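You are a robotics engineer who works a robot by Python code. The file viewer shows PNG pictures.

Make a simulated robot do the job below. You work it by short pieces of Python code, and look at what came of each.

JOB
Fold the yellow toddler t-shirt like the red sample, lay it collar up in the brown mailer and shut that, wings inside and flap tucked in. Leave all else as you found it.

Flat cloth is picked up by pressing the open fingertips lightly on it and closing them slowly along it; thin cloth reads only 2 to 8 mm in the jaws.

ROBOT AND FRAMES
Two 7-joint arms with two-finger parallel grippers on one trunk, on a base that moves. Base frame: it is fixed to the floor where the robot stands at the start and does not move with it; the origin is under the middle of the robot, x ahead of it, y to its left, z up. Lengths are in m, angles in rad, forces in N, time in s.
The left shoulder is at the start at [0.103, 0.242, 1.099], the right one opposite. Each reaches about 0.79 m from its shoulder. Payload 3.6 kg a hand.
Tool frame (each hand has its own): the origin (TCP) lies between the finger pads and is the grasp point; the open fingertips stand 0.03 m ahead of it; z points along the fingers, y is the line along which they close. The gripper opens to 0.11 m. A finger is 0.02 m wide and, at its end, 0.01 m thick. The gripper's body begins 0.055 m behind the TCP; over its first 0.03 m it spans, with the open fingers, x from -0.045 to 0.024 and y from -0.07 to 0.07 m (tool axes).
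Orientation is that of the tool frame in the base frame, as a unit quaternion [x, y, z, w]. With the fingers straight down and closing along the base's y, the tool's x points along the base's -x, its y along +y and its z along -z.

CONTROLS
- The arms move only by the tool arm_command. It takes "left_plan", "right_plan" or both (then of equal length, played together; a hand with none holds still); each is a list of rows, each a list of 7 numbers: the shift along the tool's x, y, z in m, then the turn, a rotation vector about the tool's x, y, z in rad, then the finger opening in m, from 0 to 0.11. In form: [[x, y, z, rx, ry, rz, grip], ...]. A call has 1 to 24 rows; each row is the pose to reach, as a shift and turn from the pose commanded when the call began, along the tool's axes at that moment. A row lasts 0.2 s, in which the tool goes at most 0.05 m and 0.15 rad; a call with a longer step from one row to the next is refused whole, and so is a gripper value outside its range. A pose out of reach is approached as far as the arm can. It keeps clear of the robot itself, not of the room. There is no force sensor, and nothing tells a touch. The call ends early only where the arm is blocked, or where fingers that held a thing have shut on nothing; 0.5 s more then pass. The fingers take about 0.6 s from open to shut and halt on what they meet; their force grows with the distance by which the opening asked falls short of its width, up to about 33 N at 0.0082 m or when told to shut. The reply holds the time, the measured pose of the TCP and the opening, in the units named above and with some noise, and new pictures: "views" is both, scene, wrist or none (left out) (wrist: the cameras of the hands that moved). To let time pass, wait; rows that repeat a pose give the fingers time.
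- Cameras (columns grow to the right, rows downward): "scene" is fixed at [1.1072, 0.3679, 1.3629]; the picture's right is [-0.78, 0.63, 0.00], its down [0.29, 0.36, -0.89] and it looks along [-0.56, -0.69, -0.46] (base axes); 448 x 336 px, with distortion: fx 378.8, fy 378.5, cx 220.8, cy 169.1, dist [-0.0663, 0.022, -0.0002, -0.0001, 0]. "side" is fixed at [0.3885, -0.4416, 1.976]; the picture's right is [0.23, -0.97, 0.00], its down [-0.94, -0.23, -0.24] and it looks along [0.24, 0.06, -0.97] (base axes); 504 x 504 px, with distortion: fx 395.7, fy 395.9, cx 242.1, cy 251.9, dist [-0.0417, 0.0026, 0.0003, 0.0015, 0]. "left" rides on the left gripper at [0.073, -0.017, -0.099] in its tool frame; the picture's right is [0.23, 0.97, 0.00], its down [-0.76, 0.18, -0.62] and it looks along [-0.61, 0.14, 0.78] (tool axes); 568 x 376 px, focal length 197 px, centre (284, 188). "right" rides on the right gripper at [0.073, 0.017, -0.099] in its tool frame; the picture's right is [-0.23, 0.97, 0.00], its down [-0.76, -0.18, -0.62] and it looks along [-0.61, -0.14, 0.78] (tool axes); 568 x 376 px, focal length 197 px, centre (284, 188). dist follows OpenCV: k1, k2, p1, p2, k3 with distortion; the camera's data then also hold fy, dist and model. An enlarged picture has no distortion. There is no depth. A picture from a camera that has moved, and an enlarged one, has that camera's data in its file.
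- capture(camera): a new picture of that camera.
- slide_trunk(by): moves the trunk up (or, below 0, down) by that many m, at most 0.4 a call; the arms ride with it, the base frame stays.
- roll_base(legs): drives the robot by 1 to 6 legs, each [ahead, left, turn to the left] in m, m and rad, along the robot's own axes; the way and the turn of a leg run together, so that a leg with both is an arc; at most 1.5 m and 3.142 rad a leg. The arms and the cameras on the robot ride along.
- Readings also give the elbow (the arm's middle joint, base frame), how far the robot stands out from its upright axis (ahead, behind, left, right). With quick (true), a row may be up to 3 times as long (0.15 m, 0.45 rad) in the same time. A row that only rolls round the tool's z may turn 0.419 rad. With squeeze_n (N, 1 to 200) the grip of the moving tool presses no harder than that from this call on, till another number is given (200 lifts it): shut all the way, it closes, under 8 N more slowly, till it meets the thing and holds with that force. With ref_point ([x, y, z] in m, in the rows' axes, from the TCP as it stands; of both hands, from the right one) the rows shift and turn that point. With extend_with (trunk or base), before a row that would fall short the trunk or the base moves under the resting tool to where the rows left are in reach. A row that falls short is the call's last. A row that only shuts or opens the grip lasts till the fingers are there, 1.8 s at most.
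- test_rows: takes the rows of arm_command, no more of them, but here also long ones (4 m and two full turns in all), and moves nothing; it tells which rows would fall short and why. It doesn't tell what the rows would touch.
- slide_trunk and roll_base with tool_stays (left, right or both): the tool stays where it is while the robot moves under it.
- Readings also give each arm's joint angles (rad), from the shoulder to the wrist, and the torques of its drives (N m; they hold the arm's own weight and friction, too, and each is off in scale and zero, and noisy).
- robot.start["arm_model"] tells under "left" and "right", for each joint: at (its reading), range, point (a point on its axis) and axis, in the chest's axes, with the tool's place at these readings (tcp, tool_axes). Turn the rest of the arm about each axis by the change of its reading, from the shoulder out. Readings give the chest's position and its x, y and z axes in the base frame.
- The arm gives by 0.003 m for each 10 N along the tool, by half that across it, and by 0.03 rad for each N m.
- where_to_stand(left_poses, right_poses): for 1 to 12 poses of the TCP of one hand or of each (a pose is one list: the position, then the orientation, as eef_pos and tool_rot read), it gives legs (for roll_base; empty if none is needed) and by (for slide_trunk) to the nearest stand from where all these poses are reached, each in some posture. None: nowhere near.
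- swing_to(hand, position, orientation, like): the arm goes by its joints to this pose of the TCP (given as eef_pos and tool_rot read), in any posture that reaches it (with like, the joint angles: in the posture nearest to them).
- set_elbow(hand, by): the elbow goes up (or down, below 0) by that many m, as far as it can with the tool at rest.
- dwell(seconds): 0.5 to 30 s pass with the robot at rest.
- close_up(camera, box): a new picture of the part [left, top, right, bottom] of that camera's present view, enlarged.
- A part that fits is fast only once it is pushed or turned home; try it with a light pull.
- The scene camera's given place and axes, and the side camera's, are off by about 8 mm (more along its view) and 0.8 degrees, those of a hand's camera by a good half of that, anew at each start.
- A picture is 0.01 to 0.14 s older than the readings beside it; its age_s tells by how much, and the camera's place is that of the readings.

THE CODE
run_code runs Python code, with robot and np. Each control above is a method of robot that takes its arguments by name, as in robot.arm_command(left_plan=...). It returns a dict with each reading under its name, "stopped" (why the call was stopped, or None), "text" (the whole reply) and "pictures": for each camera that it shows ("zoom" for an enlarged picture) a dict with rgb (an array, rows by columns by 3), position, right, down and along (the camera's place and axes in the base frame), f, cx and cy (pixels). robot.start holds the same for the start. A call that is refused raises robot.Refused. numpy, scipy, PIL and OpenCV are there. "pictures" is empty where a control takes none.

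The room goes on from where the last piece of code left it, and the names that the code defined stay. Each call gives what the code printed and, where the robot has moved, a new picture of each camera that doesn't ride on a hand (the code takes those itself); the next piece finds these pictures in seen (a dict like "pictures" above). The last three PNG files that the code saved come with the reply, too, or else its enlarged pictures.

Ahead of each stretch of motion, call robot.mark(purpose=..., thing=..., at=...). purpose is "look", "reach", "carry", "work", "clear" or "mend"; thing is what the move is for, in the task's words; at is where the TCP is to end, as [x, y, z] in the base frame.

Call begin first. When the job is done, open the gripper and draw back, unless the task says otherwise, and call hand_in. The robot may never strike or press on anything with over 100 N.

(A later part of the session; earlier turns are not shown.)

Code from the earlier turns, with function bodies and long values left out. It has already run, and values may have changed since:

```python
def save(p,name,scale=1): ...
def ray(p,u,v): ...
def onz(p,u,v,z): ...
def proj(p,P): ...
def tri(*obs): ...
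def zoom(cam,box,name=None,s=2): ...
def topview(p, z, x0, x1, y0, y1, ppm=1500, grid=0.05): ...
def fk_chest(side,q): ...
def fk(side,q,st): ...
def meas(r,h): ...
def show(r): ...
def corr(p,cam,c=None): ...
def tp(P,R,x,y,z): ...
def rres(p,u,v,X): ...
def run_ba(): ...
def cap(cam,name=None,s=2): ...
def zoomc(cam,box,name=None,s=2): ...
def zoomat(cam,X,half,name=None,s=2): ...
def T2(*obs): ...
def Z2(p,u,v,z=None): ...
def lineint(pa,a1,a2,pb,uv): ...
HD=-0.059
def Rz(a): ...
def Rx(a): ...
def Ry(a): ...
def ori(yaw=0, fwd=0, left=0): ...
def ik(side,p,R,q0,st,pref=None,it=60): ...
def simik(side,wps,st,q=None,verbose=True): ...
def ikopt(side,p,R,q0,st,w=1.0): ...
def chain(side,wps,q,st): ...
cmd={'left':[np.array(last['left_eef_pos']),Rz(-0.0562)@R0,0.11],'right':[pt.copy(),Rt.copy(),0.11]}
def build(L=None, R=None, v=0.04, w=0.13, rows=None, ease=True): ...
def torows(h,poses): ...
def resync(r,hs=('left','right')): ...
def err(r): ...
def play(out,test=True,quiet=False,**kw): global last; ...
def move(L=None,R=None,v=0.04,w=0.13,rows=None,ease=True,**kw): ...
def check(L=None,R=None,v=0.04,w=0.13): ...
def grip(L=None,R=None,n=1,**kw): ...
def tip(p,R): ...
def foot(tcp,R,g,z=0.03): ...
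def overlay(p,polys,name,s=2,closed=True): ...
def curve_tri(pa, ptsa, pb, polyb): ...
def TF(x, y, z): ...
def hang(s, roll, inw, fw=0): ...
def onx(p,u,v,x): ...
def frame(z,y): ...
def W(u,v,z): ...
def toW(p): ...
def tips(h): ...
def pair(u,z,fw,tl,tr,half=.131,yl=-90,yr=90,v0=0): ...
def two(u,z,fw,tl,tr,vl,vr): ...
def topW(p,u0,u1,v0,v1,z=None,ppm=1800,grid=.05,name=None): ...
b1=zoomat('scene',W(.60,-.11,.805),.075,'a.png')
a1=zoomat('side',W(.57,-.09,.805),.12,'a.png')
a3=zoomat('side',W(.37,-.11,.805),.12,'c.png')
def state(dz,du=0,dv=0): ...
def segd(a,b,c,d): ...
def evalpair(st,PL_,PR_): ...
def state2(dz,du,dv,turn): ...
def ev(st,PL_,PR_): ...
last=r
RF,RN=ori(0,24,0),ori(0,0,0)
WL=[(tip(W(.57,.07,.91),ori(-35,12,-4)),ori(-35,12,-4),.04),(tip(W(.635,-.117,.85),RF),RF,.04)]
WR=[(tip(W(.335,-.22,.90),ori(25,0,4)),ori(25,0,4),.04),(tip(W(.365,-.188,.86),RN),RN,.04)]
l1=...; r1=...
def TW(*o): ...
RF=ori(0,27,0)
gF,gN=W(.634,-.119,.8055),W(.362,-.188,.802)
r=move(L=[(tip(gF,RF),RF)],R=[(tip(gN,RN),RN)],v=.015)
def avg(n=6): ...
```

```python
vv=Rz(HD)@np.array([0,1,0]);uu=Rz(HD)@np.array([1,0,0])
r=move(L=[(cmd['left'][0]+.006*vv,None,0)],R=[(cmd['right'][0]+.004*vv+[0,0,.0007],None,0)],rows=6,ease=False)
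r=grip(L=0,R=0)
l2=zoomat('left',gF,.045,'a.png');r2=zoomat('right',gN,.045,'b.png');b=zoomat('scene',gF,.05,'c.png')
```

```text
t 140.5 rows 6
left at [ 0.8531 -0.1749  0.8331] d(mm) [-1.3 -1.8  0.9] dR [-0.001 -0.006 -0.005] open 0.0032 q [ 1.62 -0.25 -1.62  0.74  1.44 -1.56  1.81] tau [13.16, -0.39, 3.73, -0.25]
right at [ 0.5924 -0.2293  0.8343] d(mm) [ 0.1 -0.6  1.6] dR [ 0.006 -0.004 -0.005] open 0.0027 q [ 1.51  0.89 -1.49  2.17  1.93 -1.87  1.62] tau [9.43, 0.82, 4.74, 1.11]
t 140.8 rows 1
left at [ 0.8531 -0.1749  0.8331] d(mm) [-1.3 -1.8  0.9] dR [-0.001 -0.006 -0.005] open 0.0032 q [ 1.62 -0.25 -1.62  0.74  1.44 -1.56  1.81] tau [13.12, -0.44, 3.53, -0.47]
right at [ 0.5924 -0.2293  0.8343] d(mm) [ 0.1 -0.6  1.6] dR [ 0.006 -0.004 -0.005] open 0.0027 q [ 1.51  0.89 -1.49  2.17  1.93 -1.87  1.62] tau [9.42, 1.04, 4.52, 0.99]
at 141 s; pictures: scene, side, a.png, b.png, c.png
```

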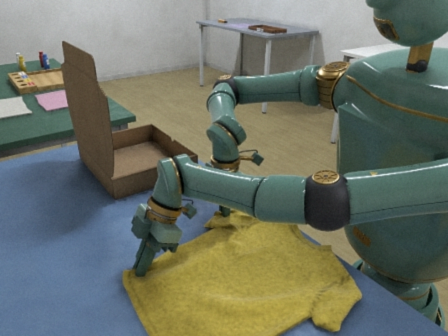

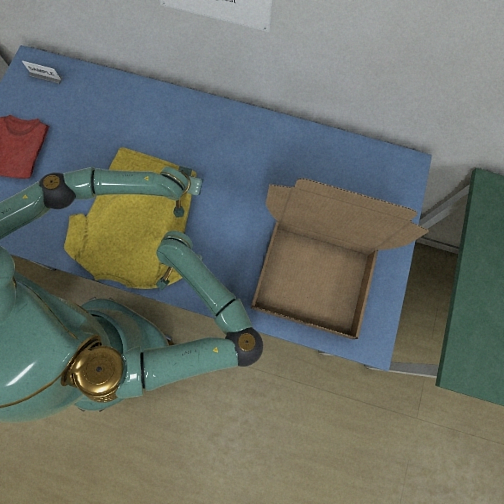

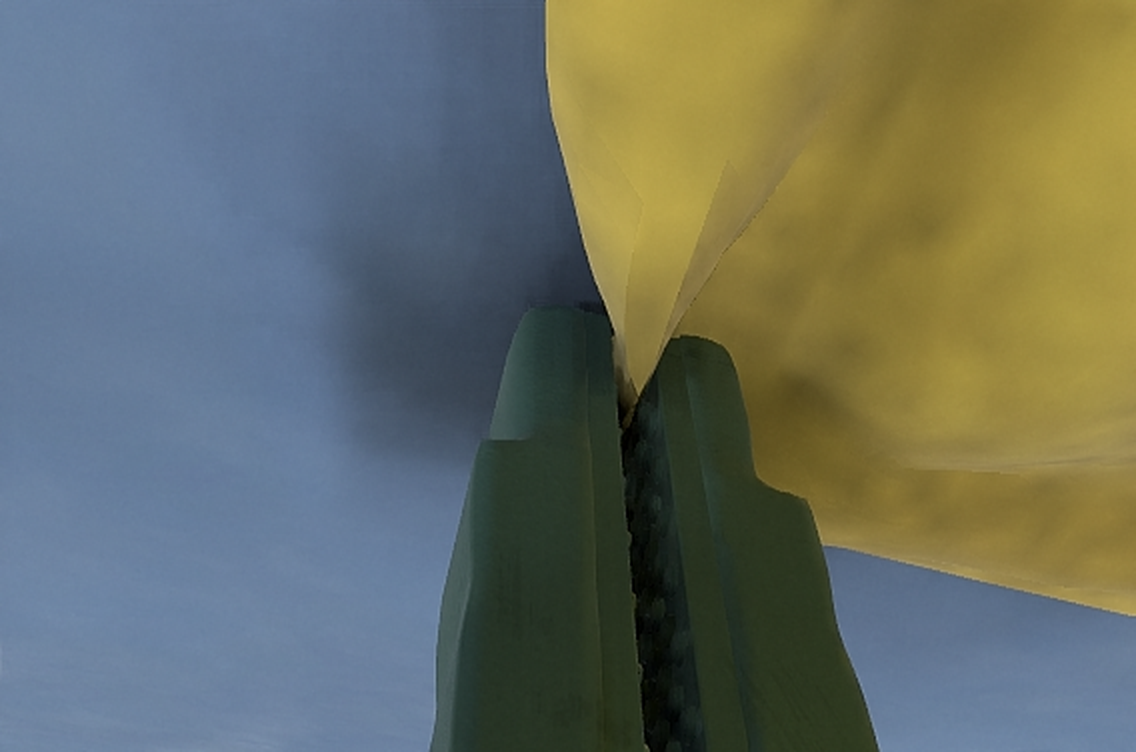

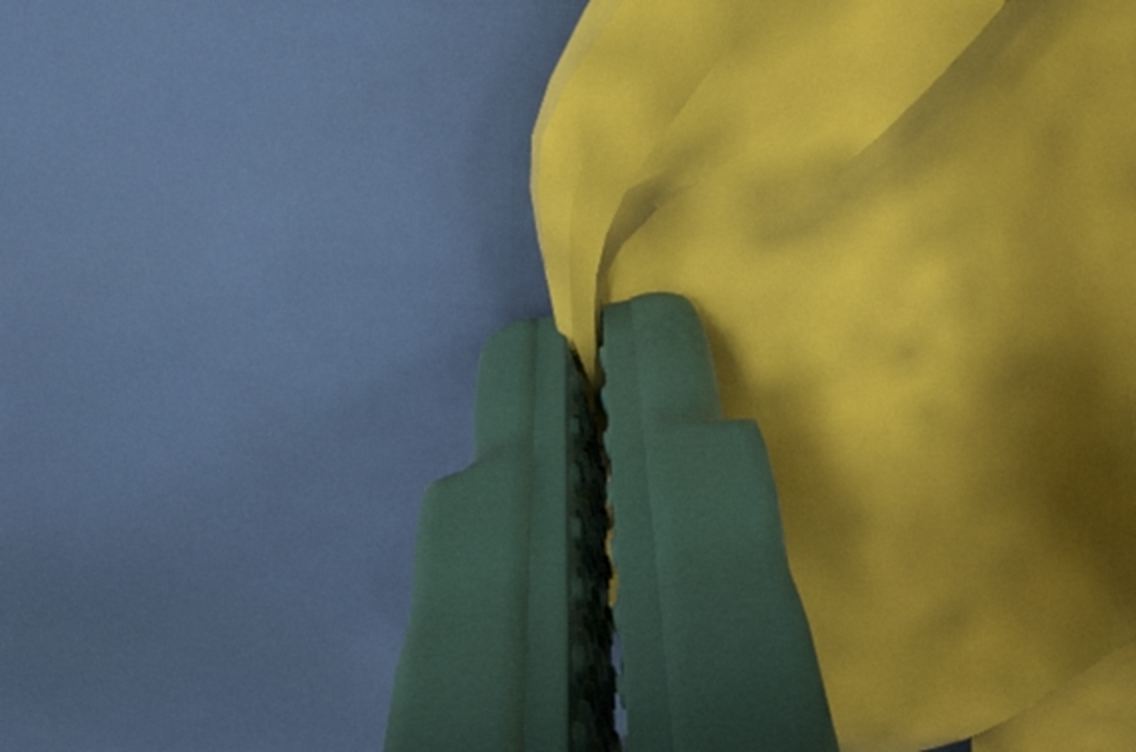

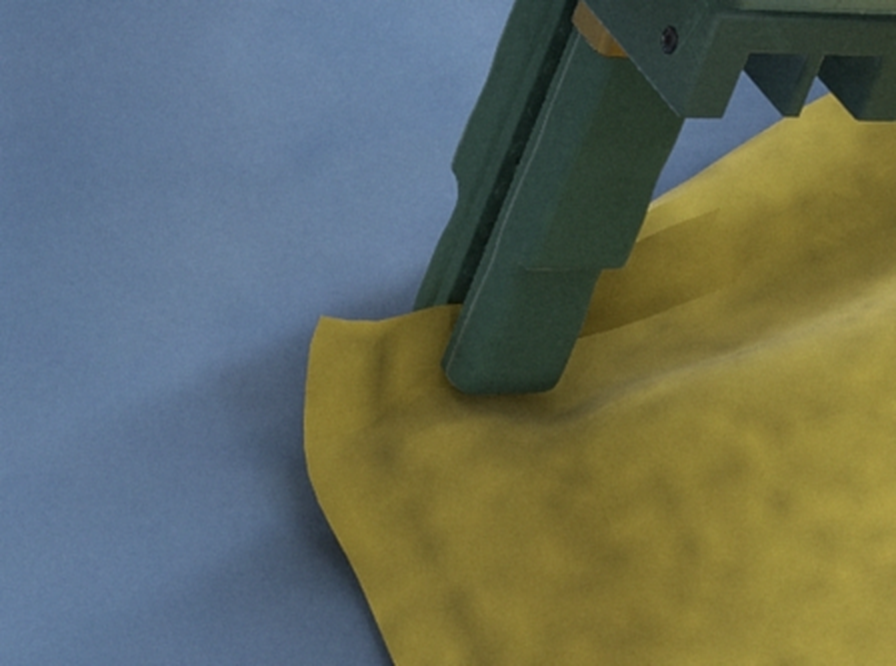

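```python
a=zoomc('side',[45,130,220,305]);topW(a,.22,.76,-.28,.30,name='a.png')
def wp(u,v,z,yaw=0,fw=0,lf=0,g=None):
    R=ori(yaw,fw,lf);return (tip(W(u,v,z),R),R,g)
WL=[wp(.636,-.111,.822,0,27,0),wp(.637,-.097,.833,0,27,-6),wp(.637,-.078,.837,0,26,-13),wp(.637,-.062,.831,0,25,-20),wp(.637,-.050,.821,0,24,-25)]
WR=[wp(.346,-.188,.836,0,0,0),wp(.342,-.138,.886,0,0,-4),wp(.342,-.07,.895,0,0,-12),wp(.342,-.005,.866,0,0,-20),wp(.342,.030,.828,0,0,-25)]
check(L=WL,R=WR,v=.028)
robot.mark(purpose='work',thing='right side of the t-shirt',at=WR[-1][0].tolist())
r=move(L=WL,R=WR,v=.028)
if r:
    print(toW(last['left_elbow']),toW(last['right_elbow']))
    a=zoomc('side',[45,130,220,305]);topW(a,.22,.76,-.28,.30,name='a.png');b=zoomc('scene',[110,190,370,336],'b.png');pr=cap('right','c.png')
```

```text
12 rows: every row is in reach
t 143.7 rows 12
left at [ 0.8629 -0.0984  0.8452] d(mm) [-0.8 -0.2 -0.5] dR [-0.002  0.003 -0.003] open 0.0032 q [ 1.56  0.32 -1.52  1.45  1.3  -1.19  1.82] tau [15.77, -1.1, 7.5, 0.7]
right at [ 0.5861 -0.001   0.8551] d(mm) [ 0.4  0.3 -0.1] dR [ 0.003  0.003 -0.003] open 0.0027 q [ 1.89 -0.14 -1.86  1.84  2.34 -2.08  2.42] tau [11.17, 0.7, 6.49, -0.3]
[0.4684 0.3178 1.0261] [ 0.3529 -0.1528  1.117 ]
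at 144 s; pictures: scene, side, a.png, b.png, c.png
```

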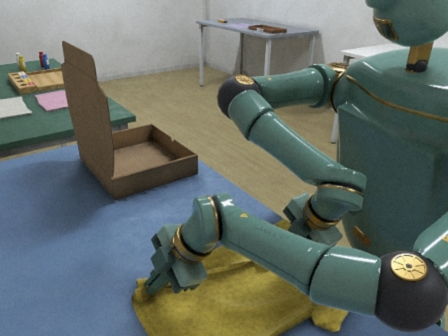

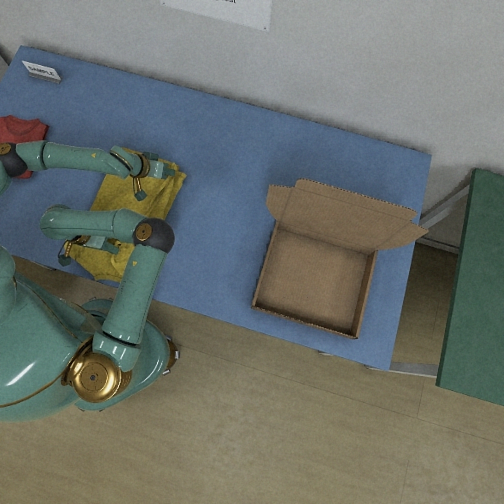

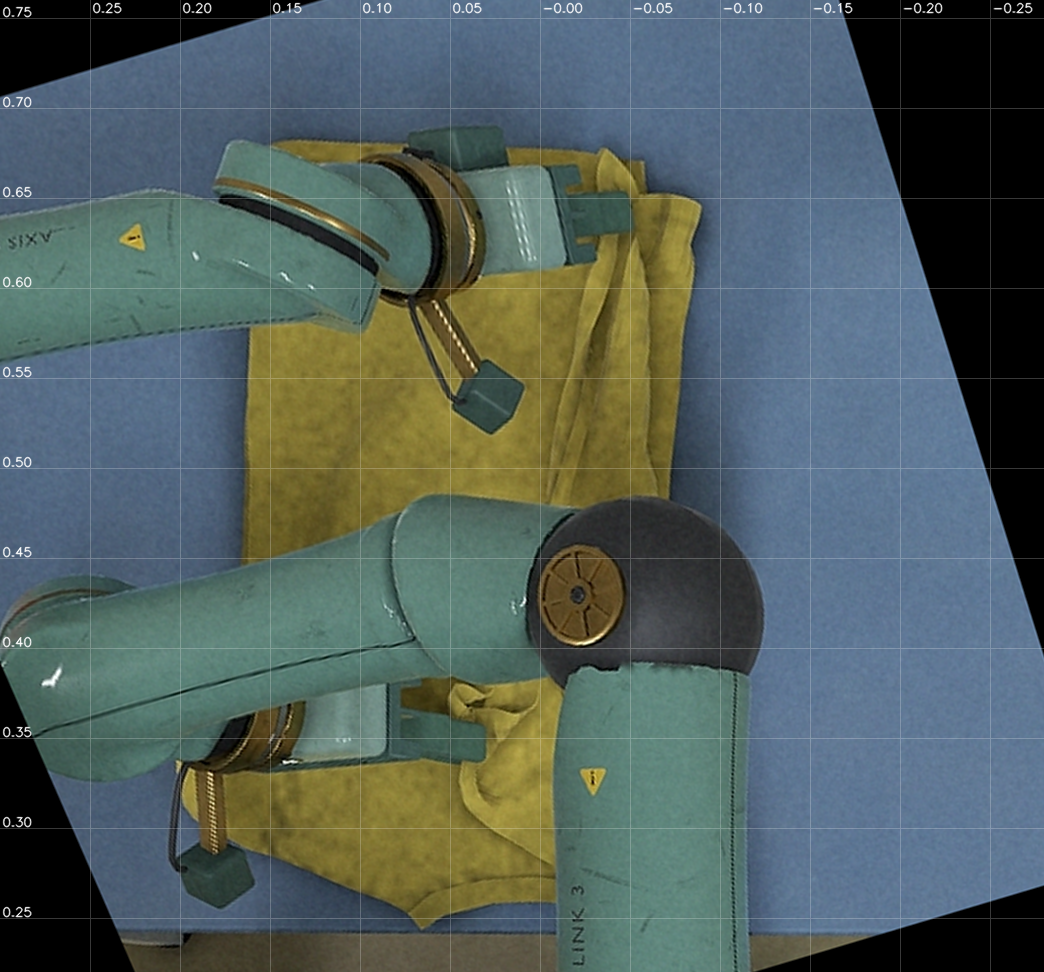

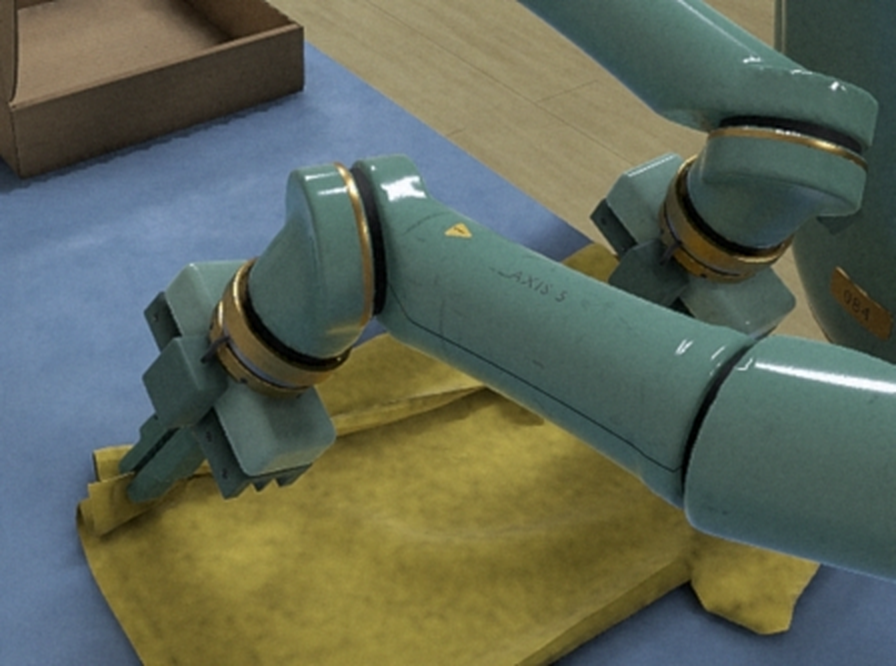

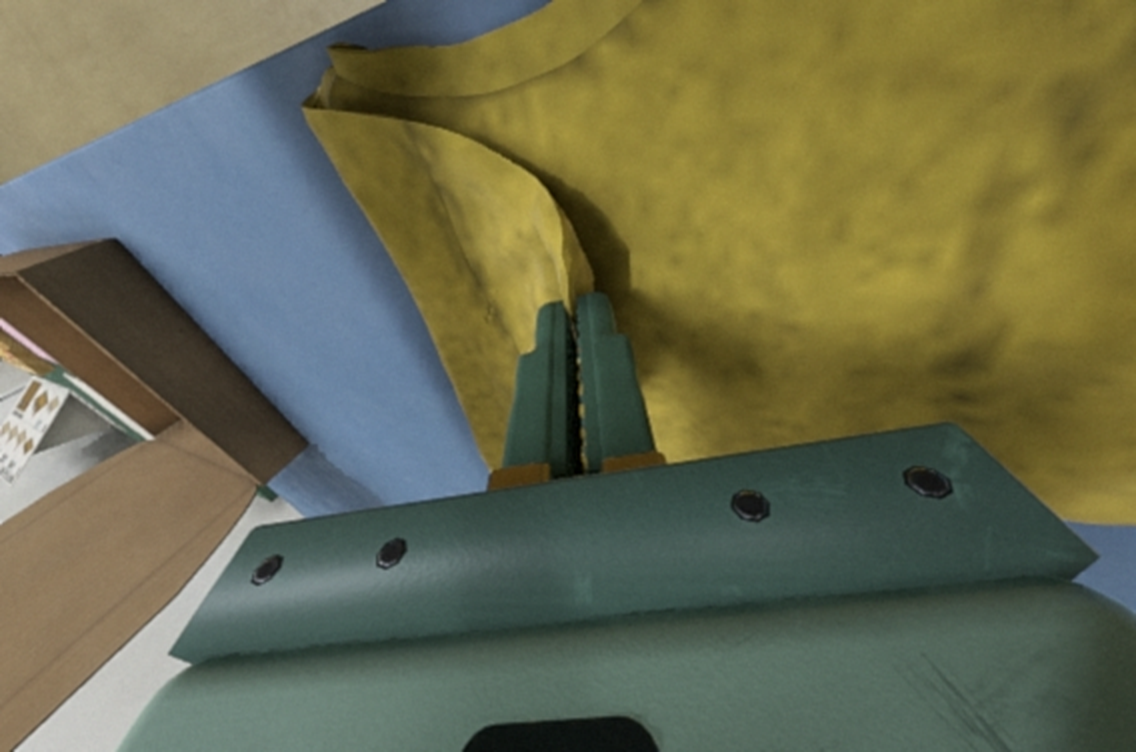

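```python
for uv in[(305,105),(330,47),(365,215),(420,315),(460,410),(487,468)]:
    print(uv,[toW(Z2(pr,*uv,z))[:2] for z in(.805,.812,.82)])
pl=cap('left','a.png');a1=zoomat('side',W(.58,-.05,.81),.12,'b.png');b=zoomat('scene',W(.63,-.04,.81),.06,'c.png')
```

```text
(305, 105) [array([ 0.2596, -0.0807]), array([ 0.2603, -0.0712]), array([ 0.2611, -0.0602])]
(330, 47) [array([ 0.2478, -0.0528]), array([ 0.2492, -0.0448]), array([ 0.2506, -0.0356])]
(365, 215) [array([ 0.3028, -0.08  ]), array([ 0.3012, -0.0705]), array([ 0.2992, -0.0596])]
(420, 315) [array([ 0.3566, -0.0787]), array([ 0.3519, -0.0693]), array([ 0.3467, -0.0585])]
(460, 410) [array([ 0.4307, -0.0887]), array([ 0.422 , -0.0787]), array([ 0.412 , -0.0672])]
(487, 468) [array([ 0.4944, -0.0944]), array([ 0.4822, -0.0841]), array([ 0.4683, -0.0723])]
at 144 s; pictures: a.png, b.png, c.png
```

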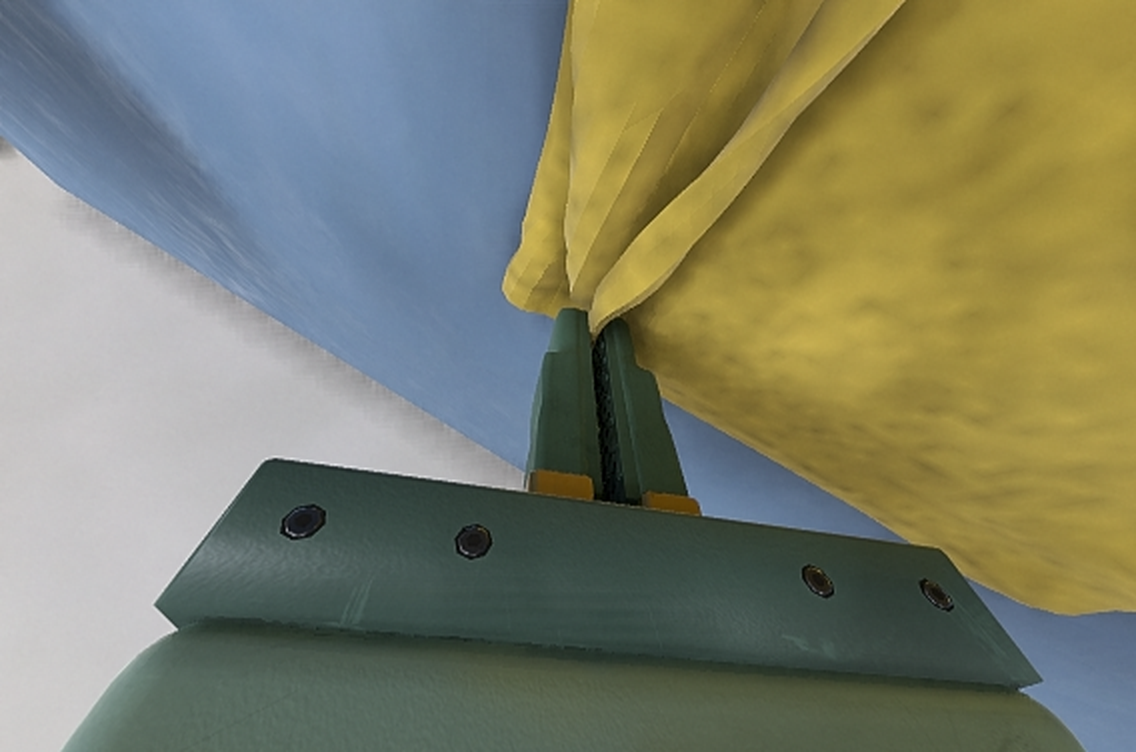

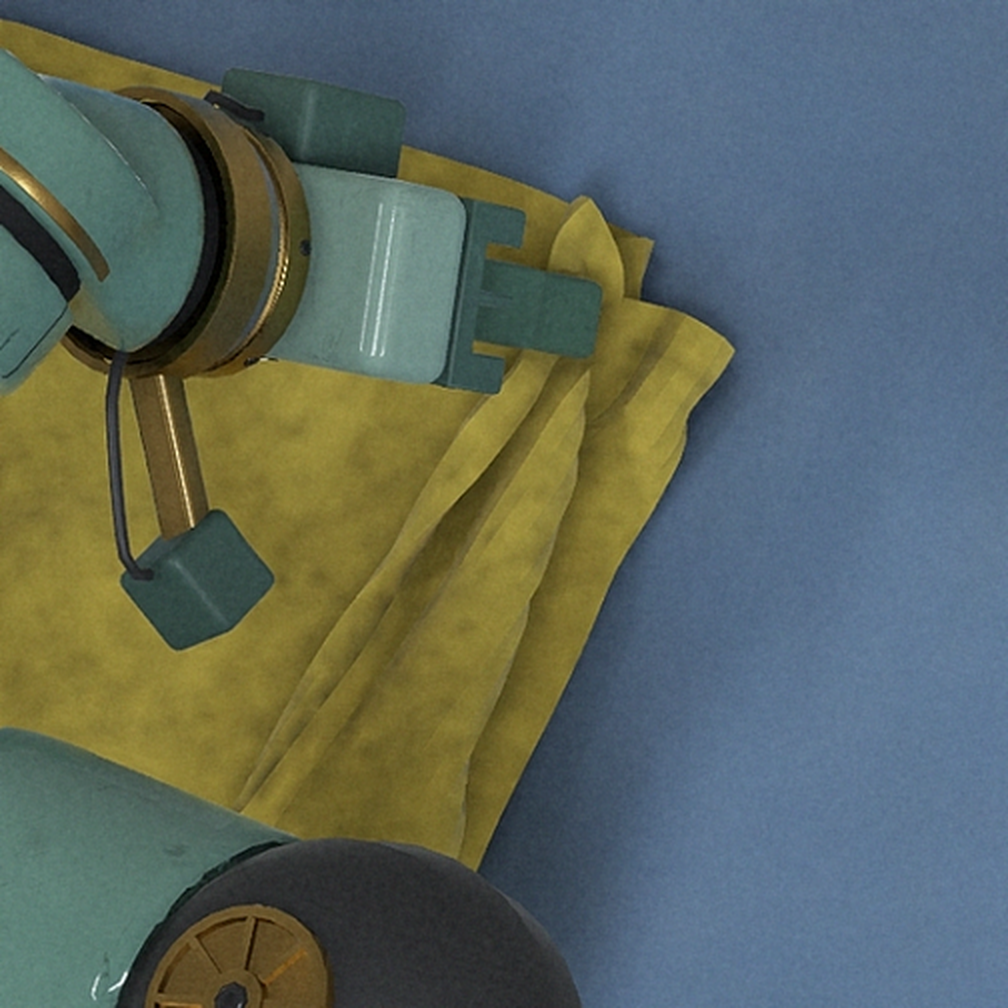

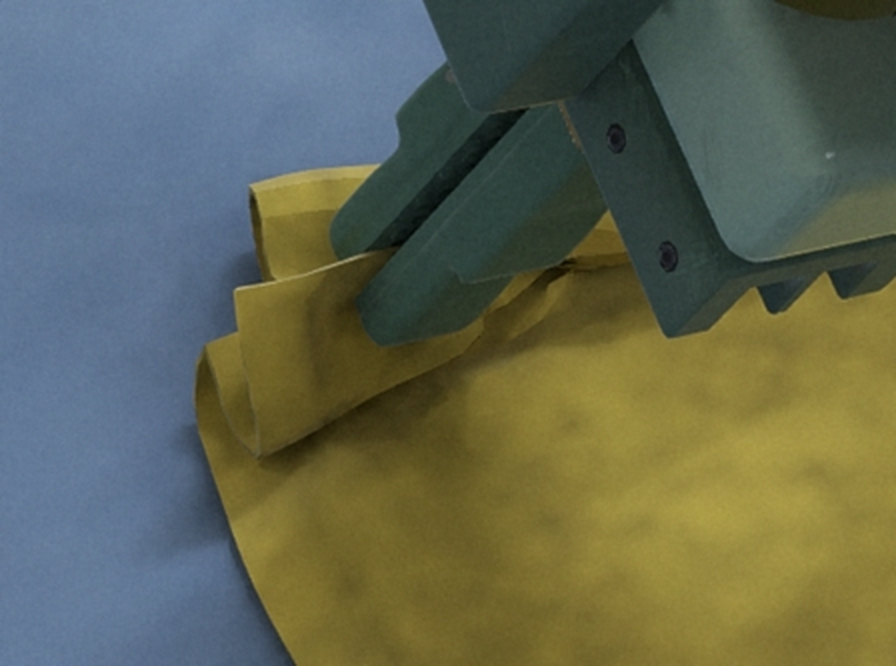

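```python
WL=[wp(.640,-.034,.822,0,24,-28),wp(.642,-.020,.818,0,23,-32)]
WR=[wp(.341,.031,.822,0,0,-26),wp(.340,.032,.816,0,0,-27)]
r=move(L=WL,R=WR,v=.012)
a1=zoomat('side',W(.58,-.05,.81),.12,'a.png');b=zoomat('scene',W(.63,-.04,.81),.06,'b.png');pr=cap('right','c.png')
```

```text
t 144.9 rows 3
left at [ 0.87   -0.0659  0.8403] d(mm) [-1.3 -0.5 -0.9] dR [-0.     0.004 -0.004] open 0.0032 q [ 1.49  0.47 -1.47  1.54  1.27 -1.03  1.71] tau [16.23, -0.59, 7.61, 1.1]
right at [0.5849 0.0016 0.8431] d(mm) [ 1.  -0.2  0.4] dR [ 0.003  0.003 -0.006] open 0.0027 q [ 1.87 -0.18 -1.9   1.81  2.34 -2.08  2.42] tau [11.53, 0.6, 6.69, 0.26]
at 145 s; pictures: scene, side, a.png, b.png, c.png
```

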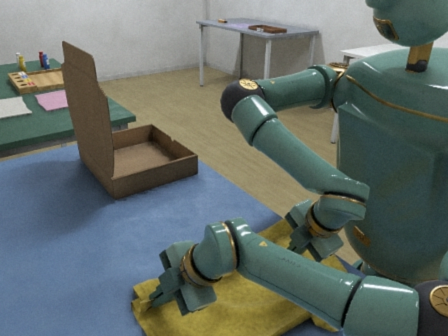

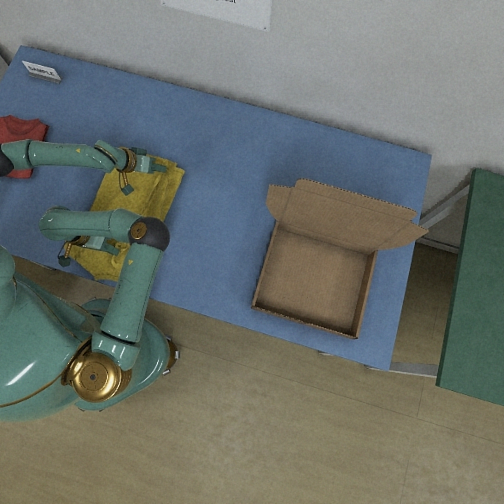

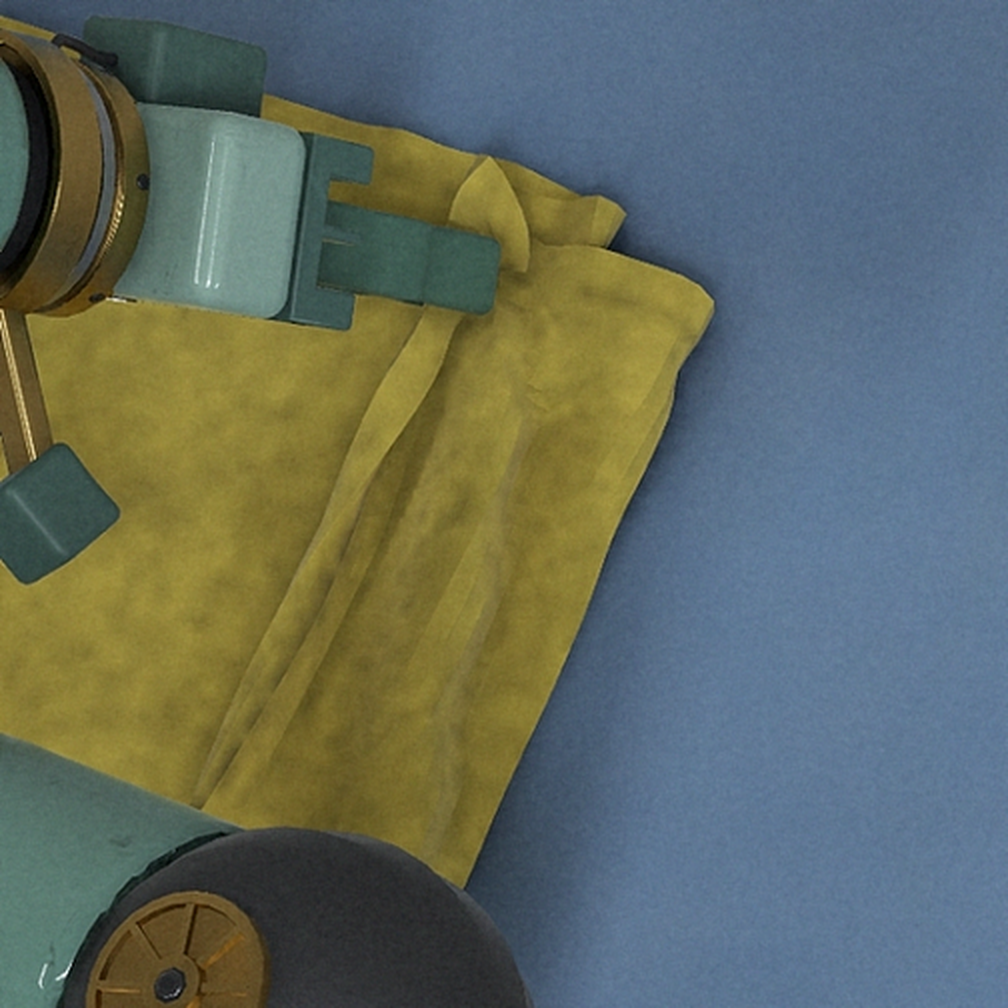

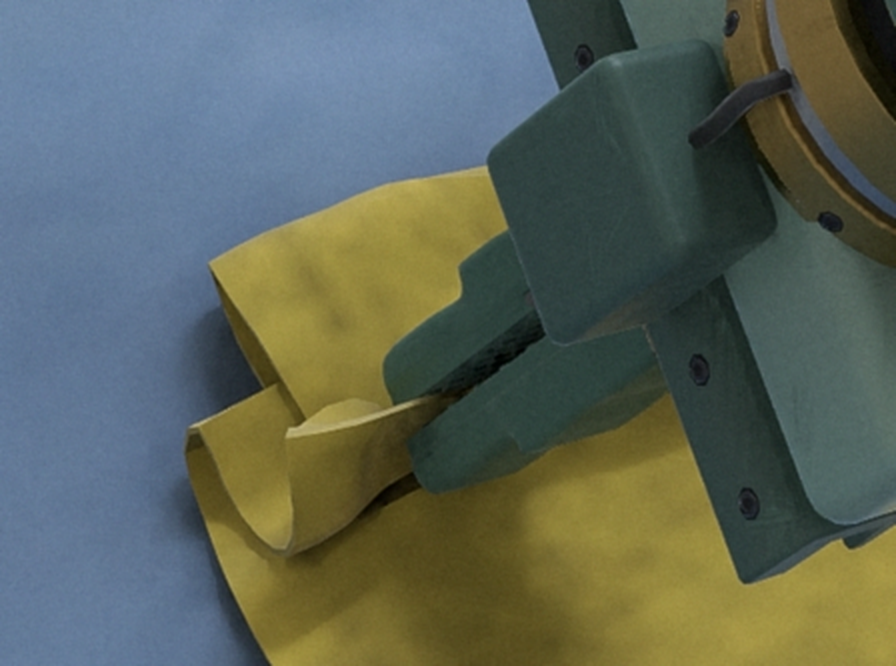

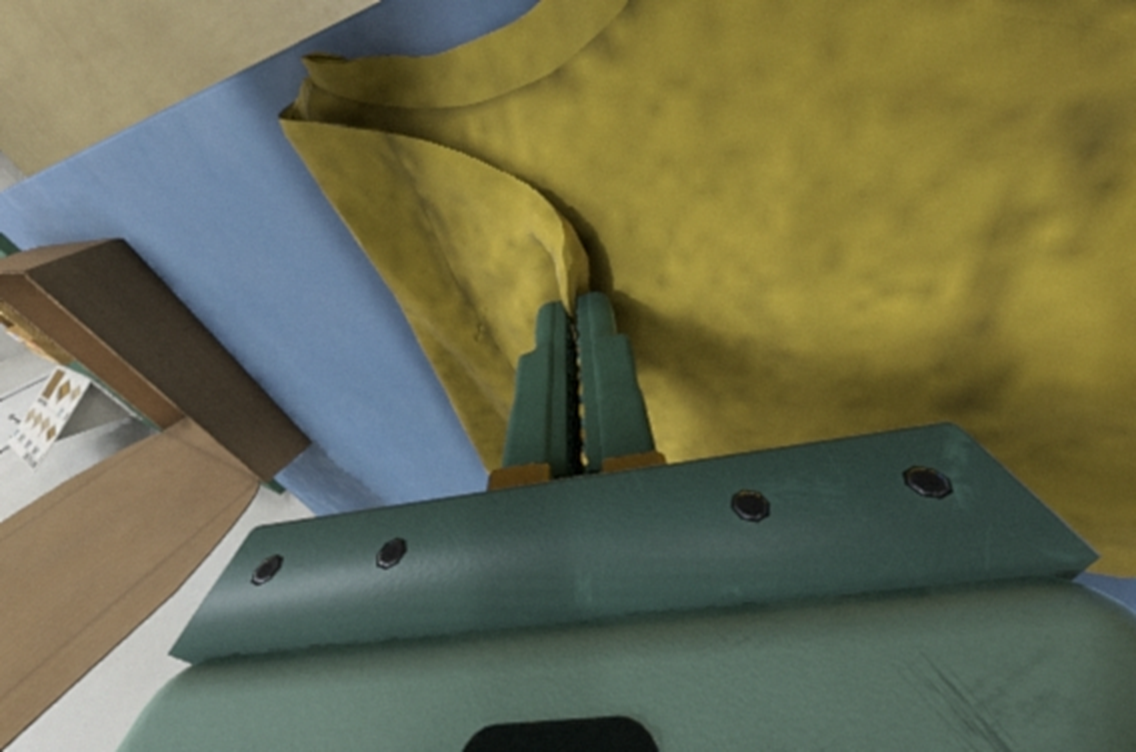

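```python
print(TW((a1,714,303),(b,210,264)),TW((a1,626,213),(b,187,432)))
print([toW(Z2(a1,*uv,.812))[:2] for uv in[(680,375),(612,540),(530,740),(467,885)]])
r=move(L=[wp(.644,-.008,.817,0,23,-32)],rows=1,quiet=True)
robot.mark(purpose='clear',thing='right side of the t-shirt',at=W(.34,.07,.87).tolist())
r=move(L=[wp(.644,-.002,.820,0,23,-32,.022)],R=[wp(.340,.038,.819,0,0,-27,.022)],rows=2,ease=False,quiet=True)
r=move(L=[wp(.64,.03,.845,0,23,-28,.03),wp(.635,.075,.875,0,23,-15,.04)],R=[wp(.338,.062,.84,0,0,-22,.03),wp(.335,.095,.875,0,0,-8,.04)],v=.03)
a=zoomc('side',[45,130,220,305]);topW(a,.22,.76,-.28,.30,name='a.png');b=zoomc('scene',[110,190,370,336],'b.png');pr=cap('right','c.png')
```

```text
(array([ 0.6566, -0.0815,  0.8076]), [0.0009, 0.0009]) (array([ 0.6756, -0.0491,  0.8064]), [0.0007, 0.0007])
[array([ 0.631 , -0.0803]), array([ 0.5799, -0.0781]), array([ 0.5193, -0.0757]), array([ 0.4758, -0.0731])]
t 148.6 rows 4
left at [0.8689 0.0214 0.9005] d(mm) [-0.1 -0.6 -1.1] dR [-0.     0.003 -0.005] open 0.0401 q [ 1.73  0.62 -1.56  1.74  1.56 -1.44  1.85] tau [15.09, -0.27, 8.19, -0.21]
right at [0.5823 0.0553 0.9042] d(mm) [ 0.2 -0.2 -0.5] dR [-0.005 -0.    -0.003] open 0.0397 q [ 1.87 -0.11 -1.64  1.89  2.29 -1.99  2.39] tau [11.09, 0.55, 6.85, -0.2]
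at 149 s; pictures: scene, side, a.png, b.png, c.png
```

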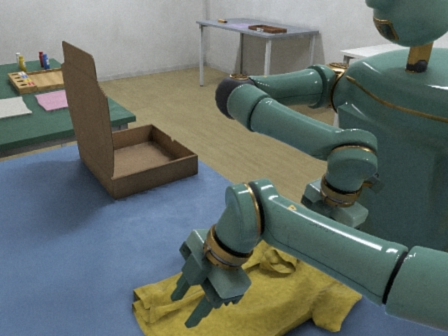

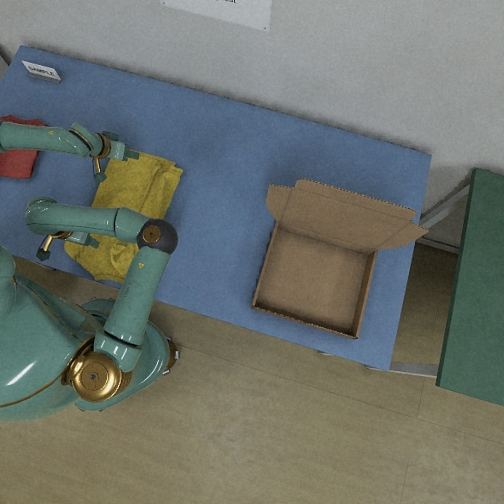

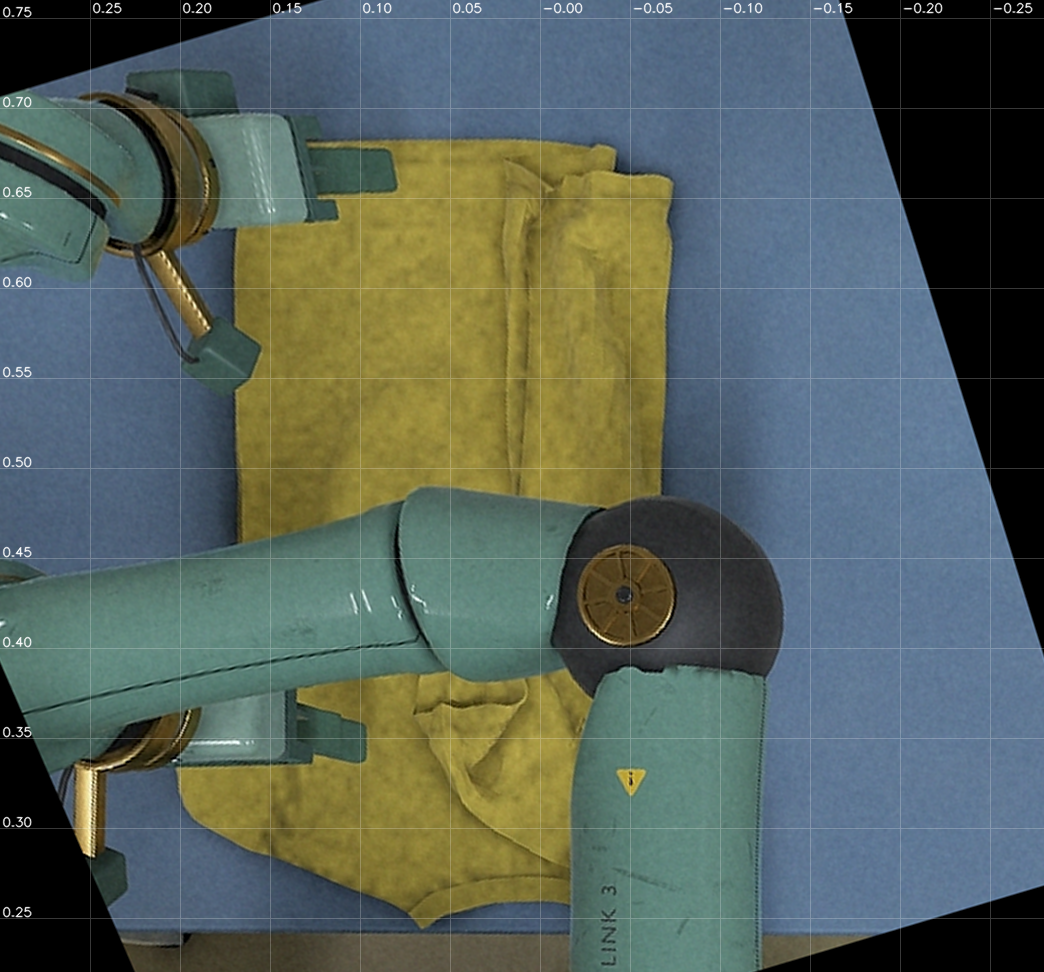

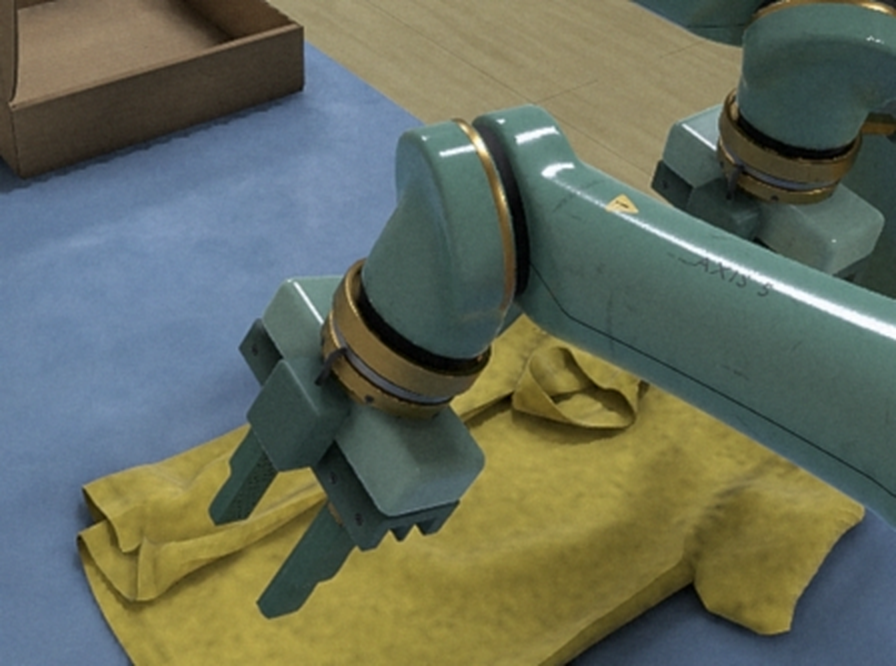

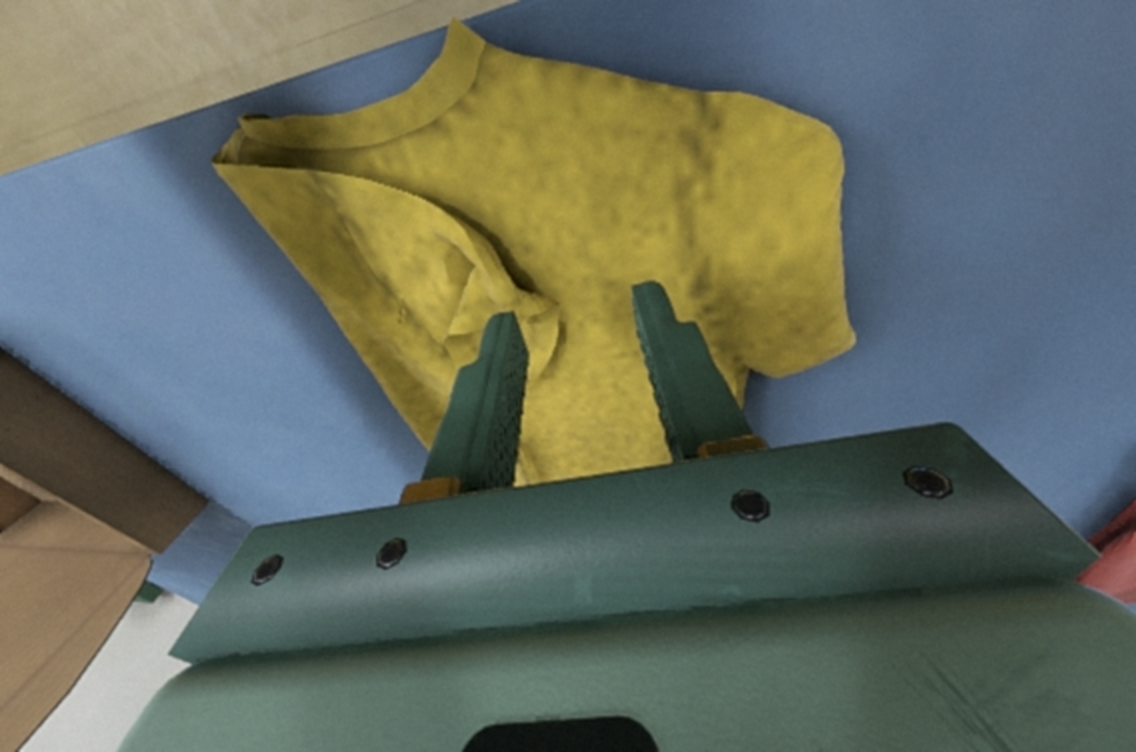

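```python
WL=[wp(.648,.162,.84,0,20,-5,.04)];WR=[wp(.325,.200,.845,0,0,-6,.04)]
check(L=WL+[wp(.648,.162,.804,0,20,-5,.04)],R=WR+[wp(.325,.200,.803,0,0,-6,.04)])
simik('right',[WR[0],wp(.325,.2,.803,0,0,-6),wp(.325,.1,.87,0,0,5),wp(.325,.028,.82,0,0,25)],last)
```

```text
4 rows: every row is in reach
right [0.578 0.16  0.875] q [ 1.71 -0.38 -1.63  1.6   2.15 -2.    2.4 ] err 0.017 elbow [ 0.58 -0.12  1.07]
right [0.578 0.16  0.833] q [ 1.41 -0.38 -1.57  1.57  2.03 -2.28  2.5 ] err 0.016 elbow [ 0.56 -0.11  0.99]
right [0.572 0.054 0.9  ] q [ 1.49  0.01 -1.38  2.05  2.16 -2.25  2.52] err 0.000 elbow [ 0.57 -0.24  1.01]
right [ 0.567 -0.028  0.847] q [ 0.94  0.41 -1.01  2.27  1.85 -2.1   1.98] err 0.000 elbow [ 0.44 -0.33  0.88]
at 149 s; pictures: scene, side
```

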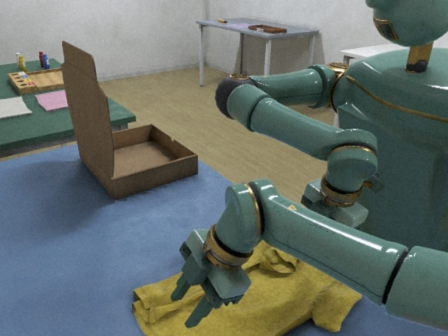

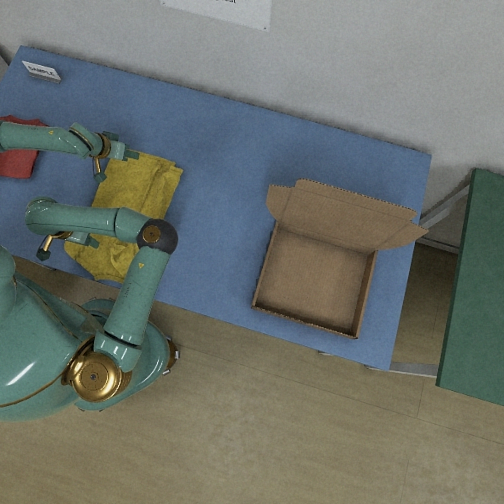

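```python
q0=np.array(last['right_joint angles'])
for fw in(-12,0,10):
    for lf in(-6,-3):
        p,R,_=wp(.325,.2,.803,0,fw,lf);q,e,el=ikopt('right',p,R,q0,last);print(fw,lf,q.round(2),round(e,4),toW(el))
```

```text
-12 -6 [ 1.46 -0.38 -1.57  1.42  2.2  -2.17  2.32] 0.0101 [ 0.3312 -0.0724  1.0053]
-12 -3 [ 1.58 -0.38 -1.66  1.43  2.2  -1.94  2.19] 0.0001 [ 0.3398 -0.0759  1.0341]
0 -6 [ 1.41 -0.38 -1.58  1.57  2.03 -2.26  2.49] 0.0073 [ 0.3265 -0.0711  0.9926]
0 -3 [ 1.61 -0.38 -1.7   1.59  2.02 -1.91  2.34] 0.0001 [ 0.3416 -0.0768  1.0423]
10 -6 [ 1.31 -0.38 -1.58  1.68  1.92 -2.46  2.67] 0.0087 [ 0.315  -0.0681  0.9674]
10 -3 [ 1.53 -0.38 -1.69  1.7   1.87 -2.08  2.53] 0.0002 [ 0.3362 -0.0739  1.021 ]
at 149 s; pictures: none, as the robot has not moved
```

```python
WL=[wp(.648,.162,.84,0,20,-5,.04)];WR=[wp(.325,.198,.845,0,0,-3,.04)]
robot.mark(purpose='reach',thing='left side of the t-shirt',at=wp(.325,.198,.803,0,0,-3)[0].tolist())
r=move(L=WL,R=WR)
gL=wp(.648,.162,.805,0,20,-5);gR=wp(.325,.198,.804,0,0,-3)
l1=zoomat('left',W(.64,.16,.81),.06);r1=zoomat('right',W(.34,.19,.81),.07)
overlay(l1,foot(gL[0],gL[1],.04),'a.png');overlay(r1,foot(gR[0],gR[1],.04),'b.png')
a=zoomc('side',[45,130,220,305]);topW(a,.22,.76,-.28,.30,name='c.png');print(last['chest position'])
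```

```text
t 149.8 rows 3
left at [0.8882 0.1022 0.8669] d(mm) [ 0.1 -0.8 -1.2] dR [ 0.002 -0.    -0.006] open 0.0401 q [ 1.71  0.74 -1.61  1.72  1.62 -1.54  1.74] tau [15.19, -0.34, 7.5, 0.13]
right at [0.5782 0.1554 0.8742] d(mm) [ 0.2 -1.  -0.8] dR [-0.006  0.002 -0.005] open 0.0397 q [ 1.75 -0.38 -1.65  1.62  2.15 -1.91  2.37] tau [9.83, -0.7, 7.3, 0.38]
[0.3312, 0.0655, 1.1033]
at 150 s; pictures: scene, side, a.png, b.png, c.png
```

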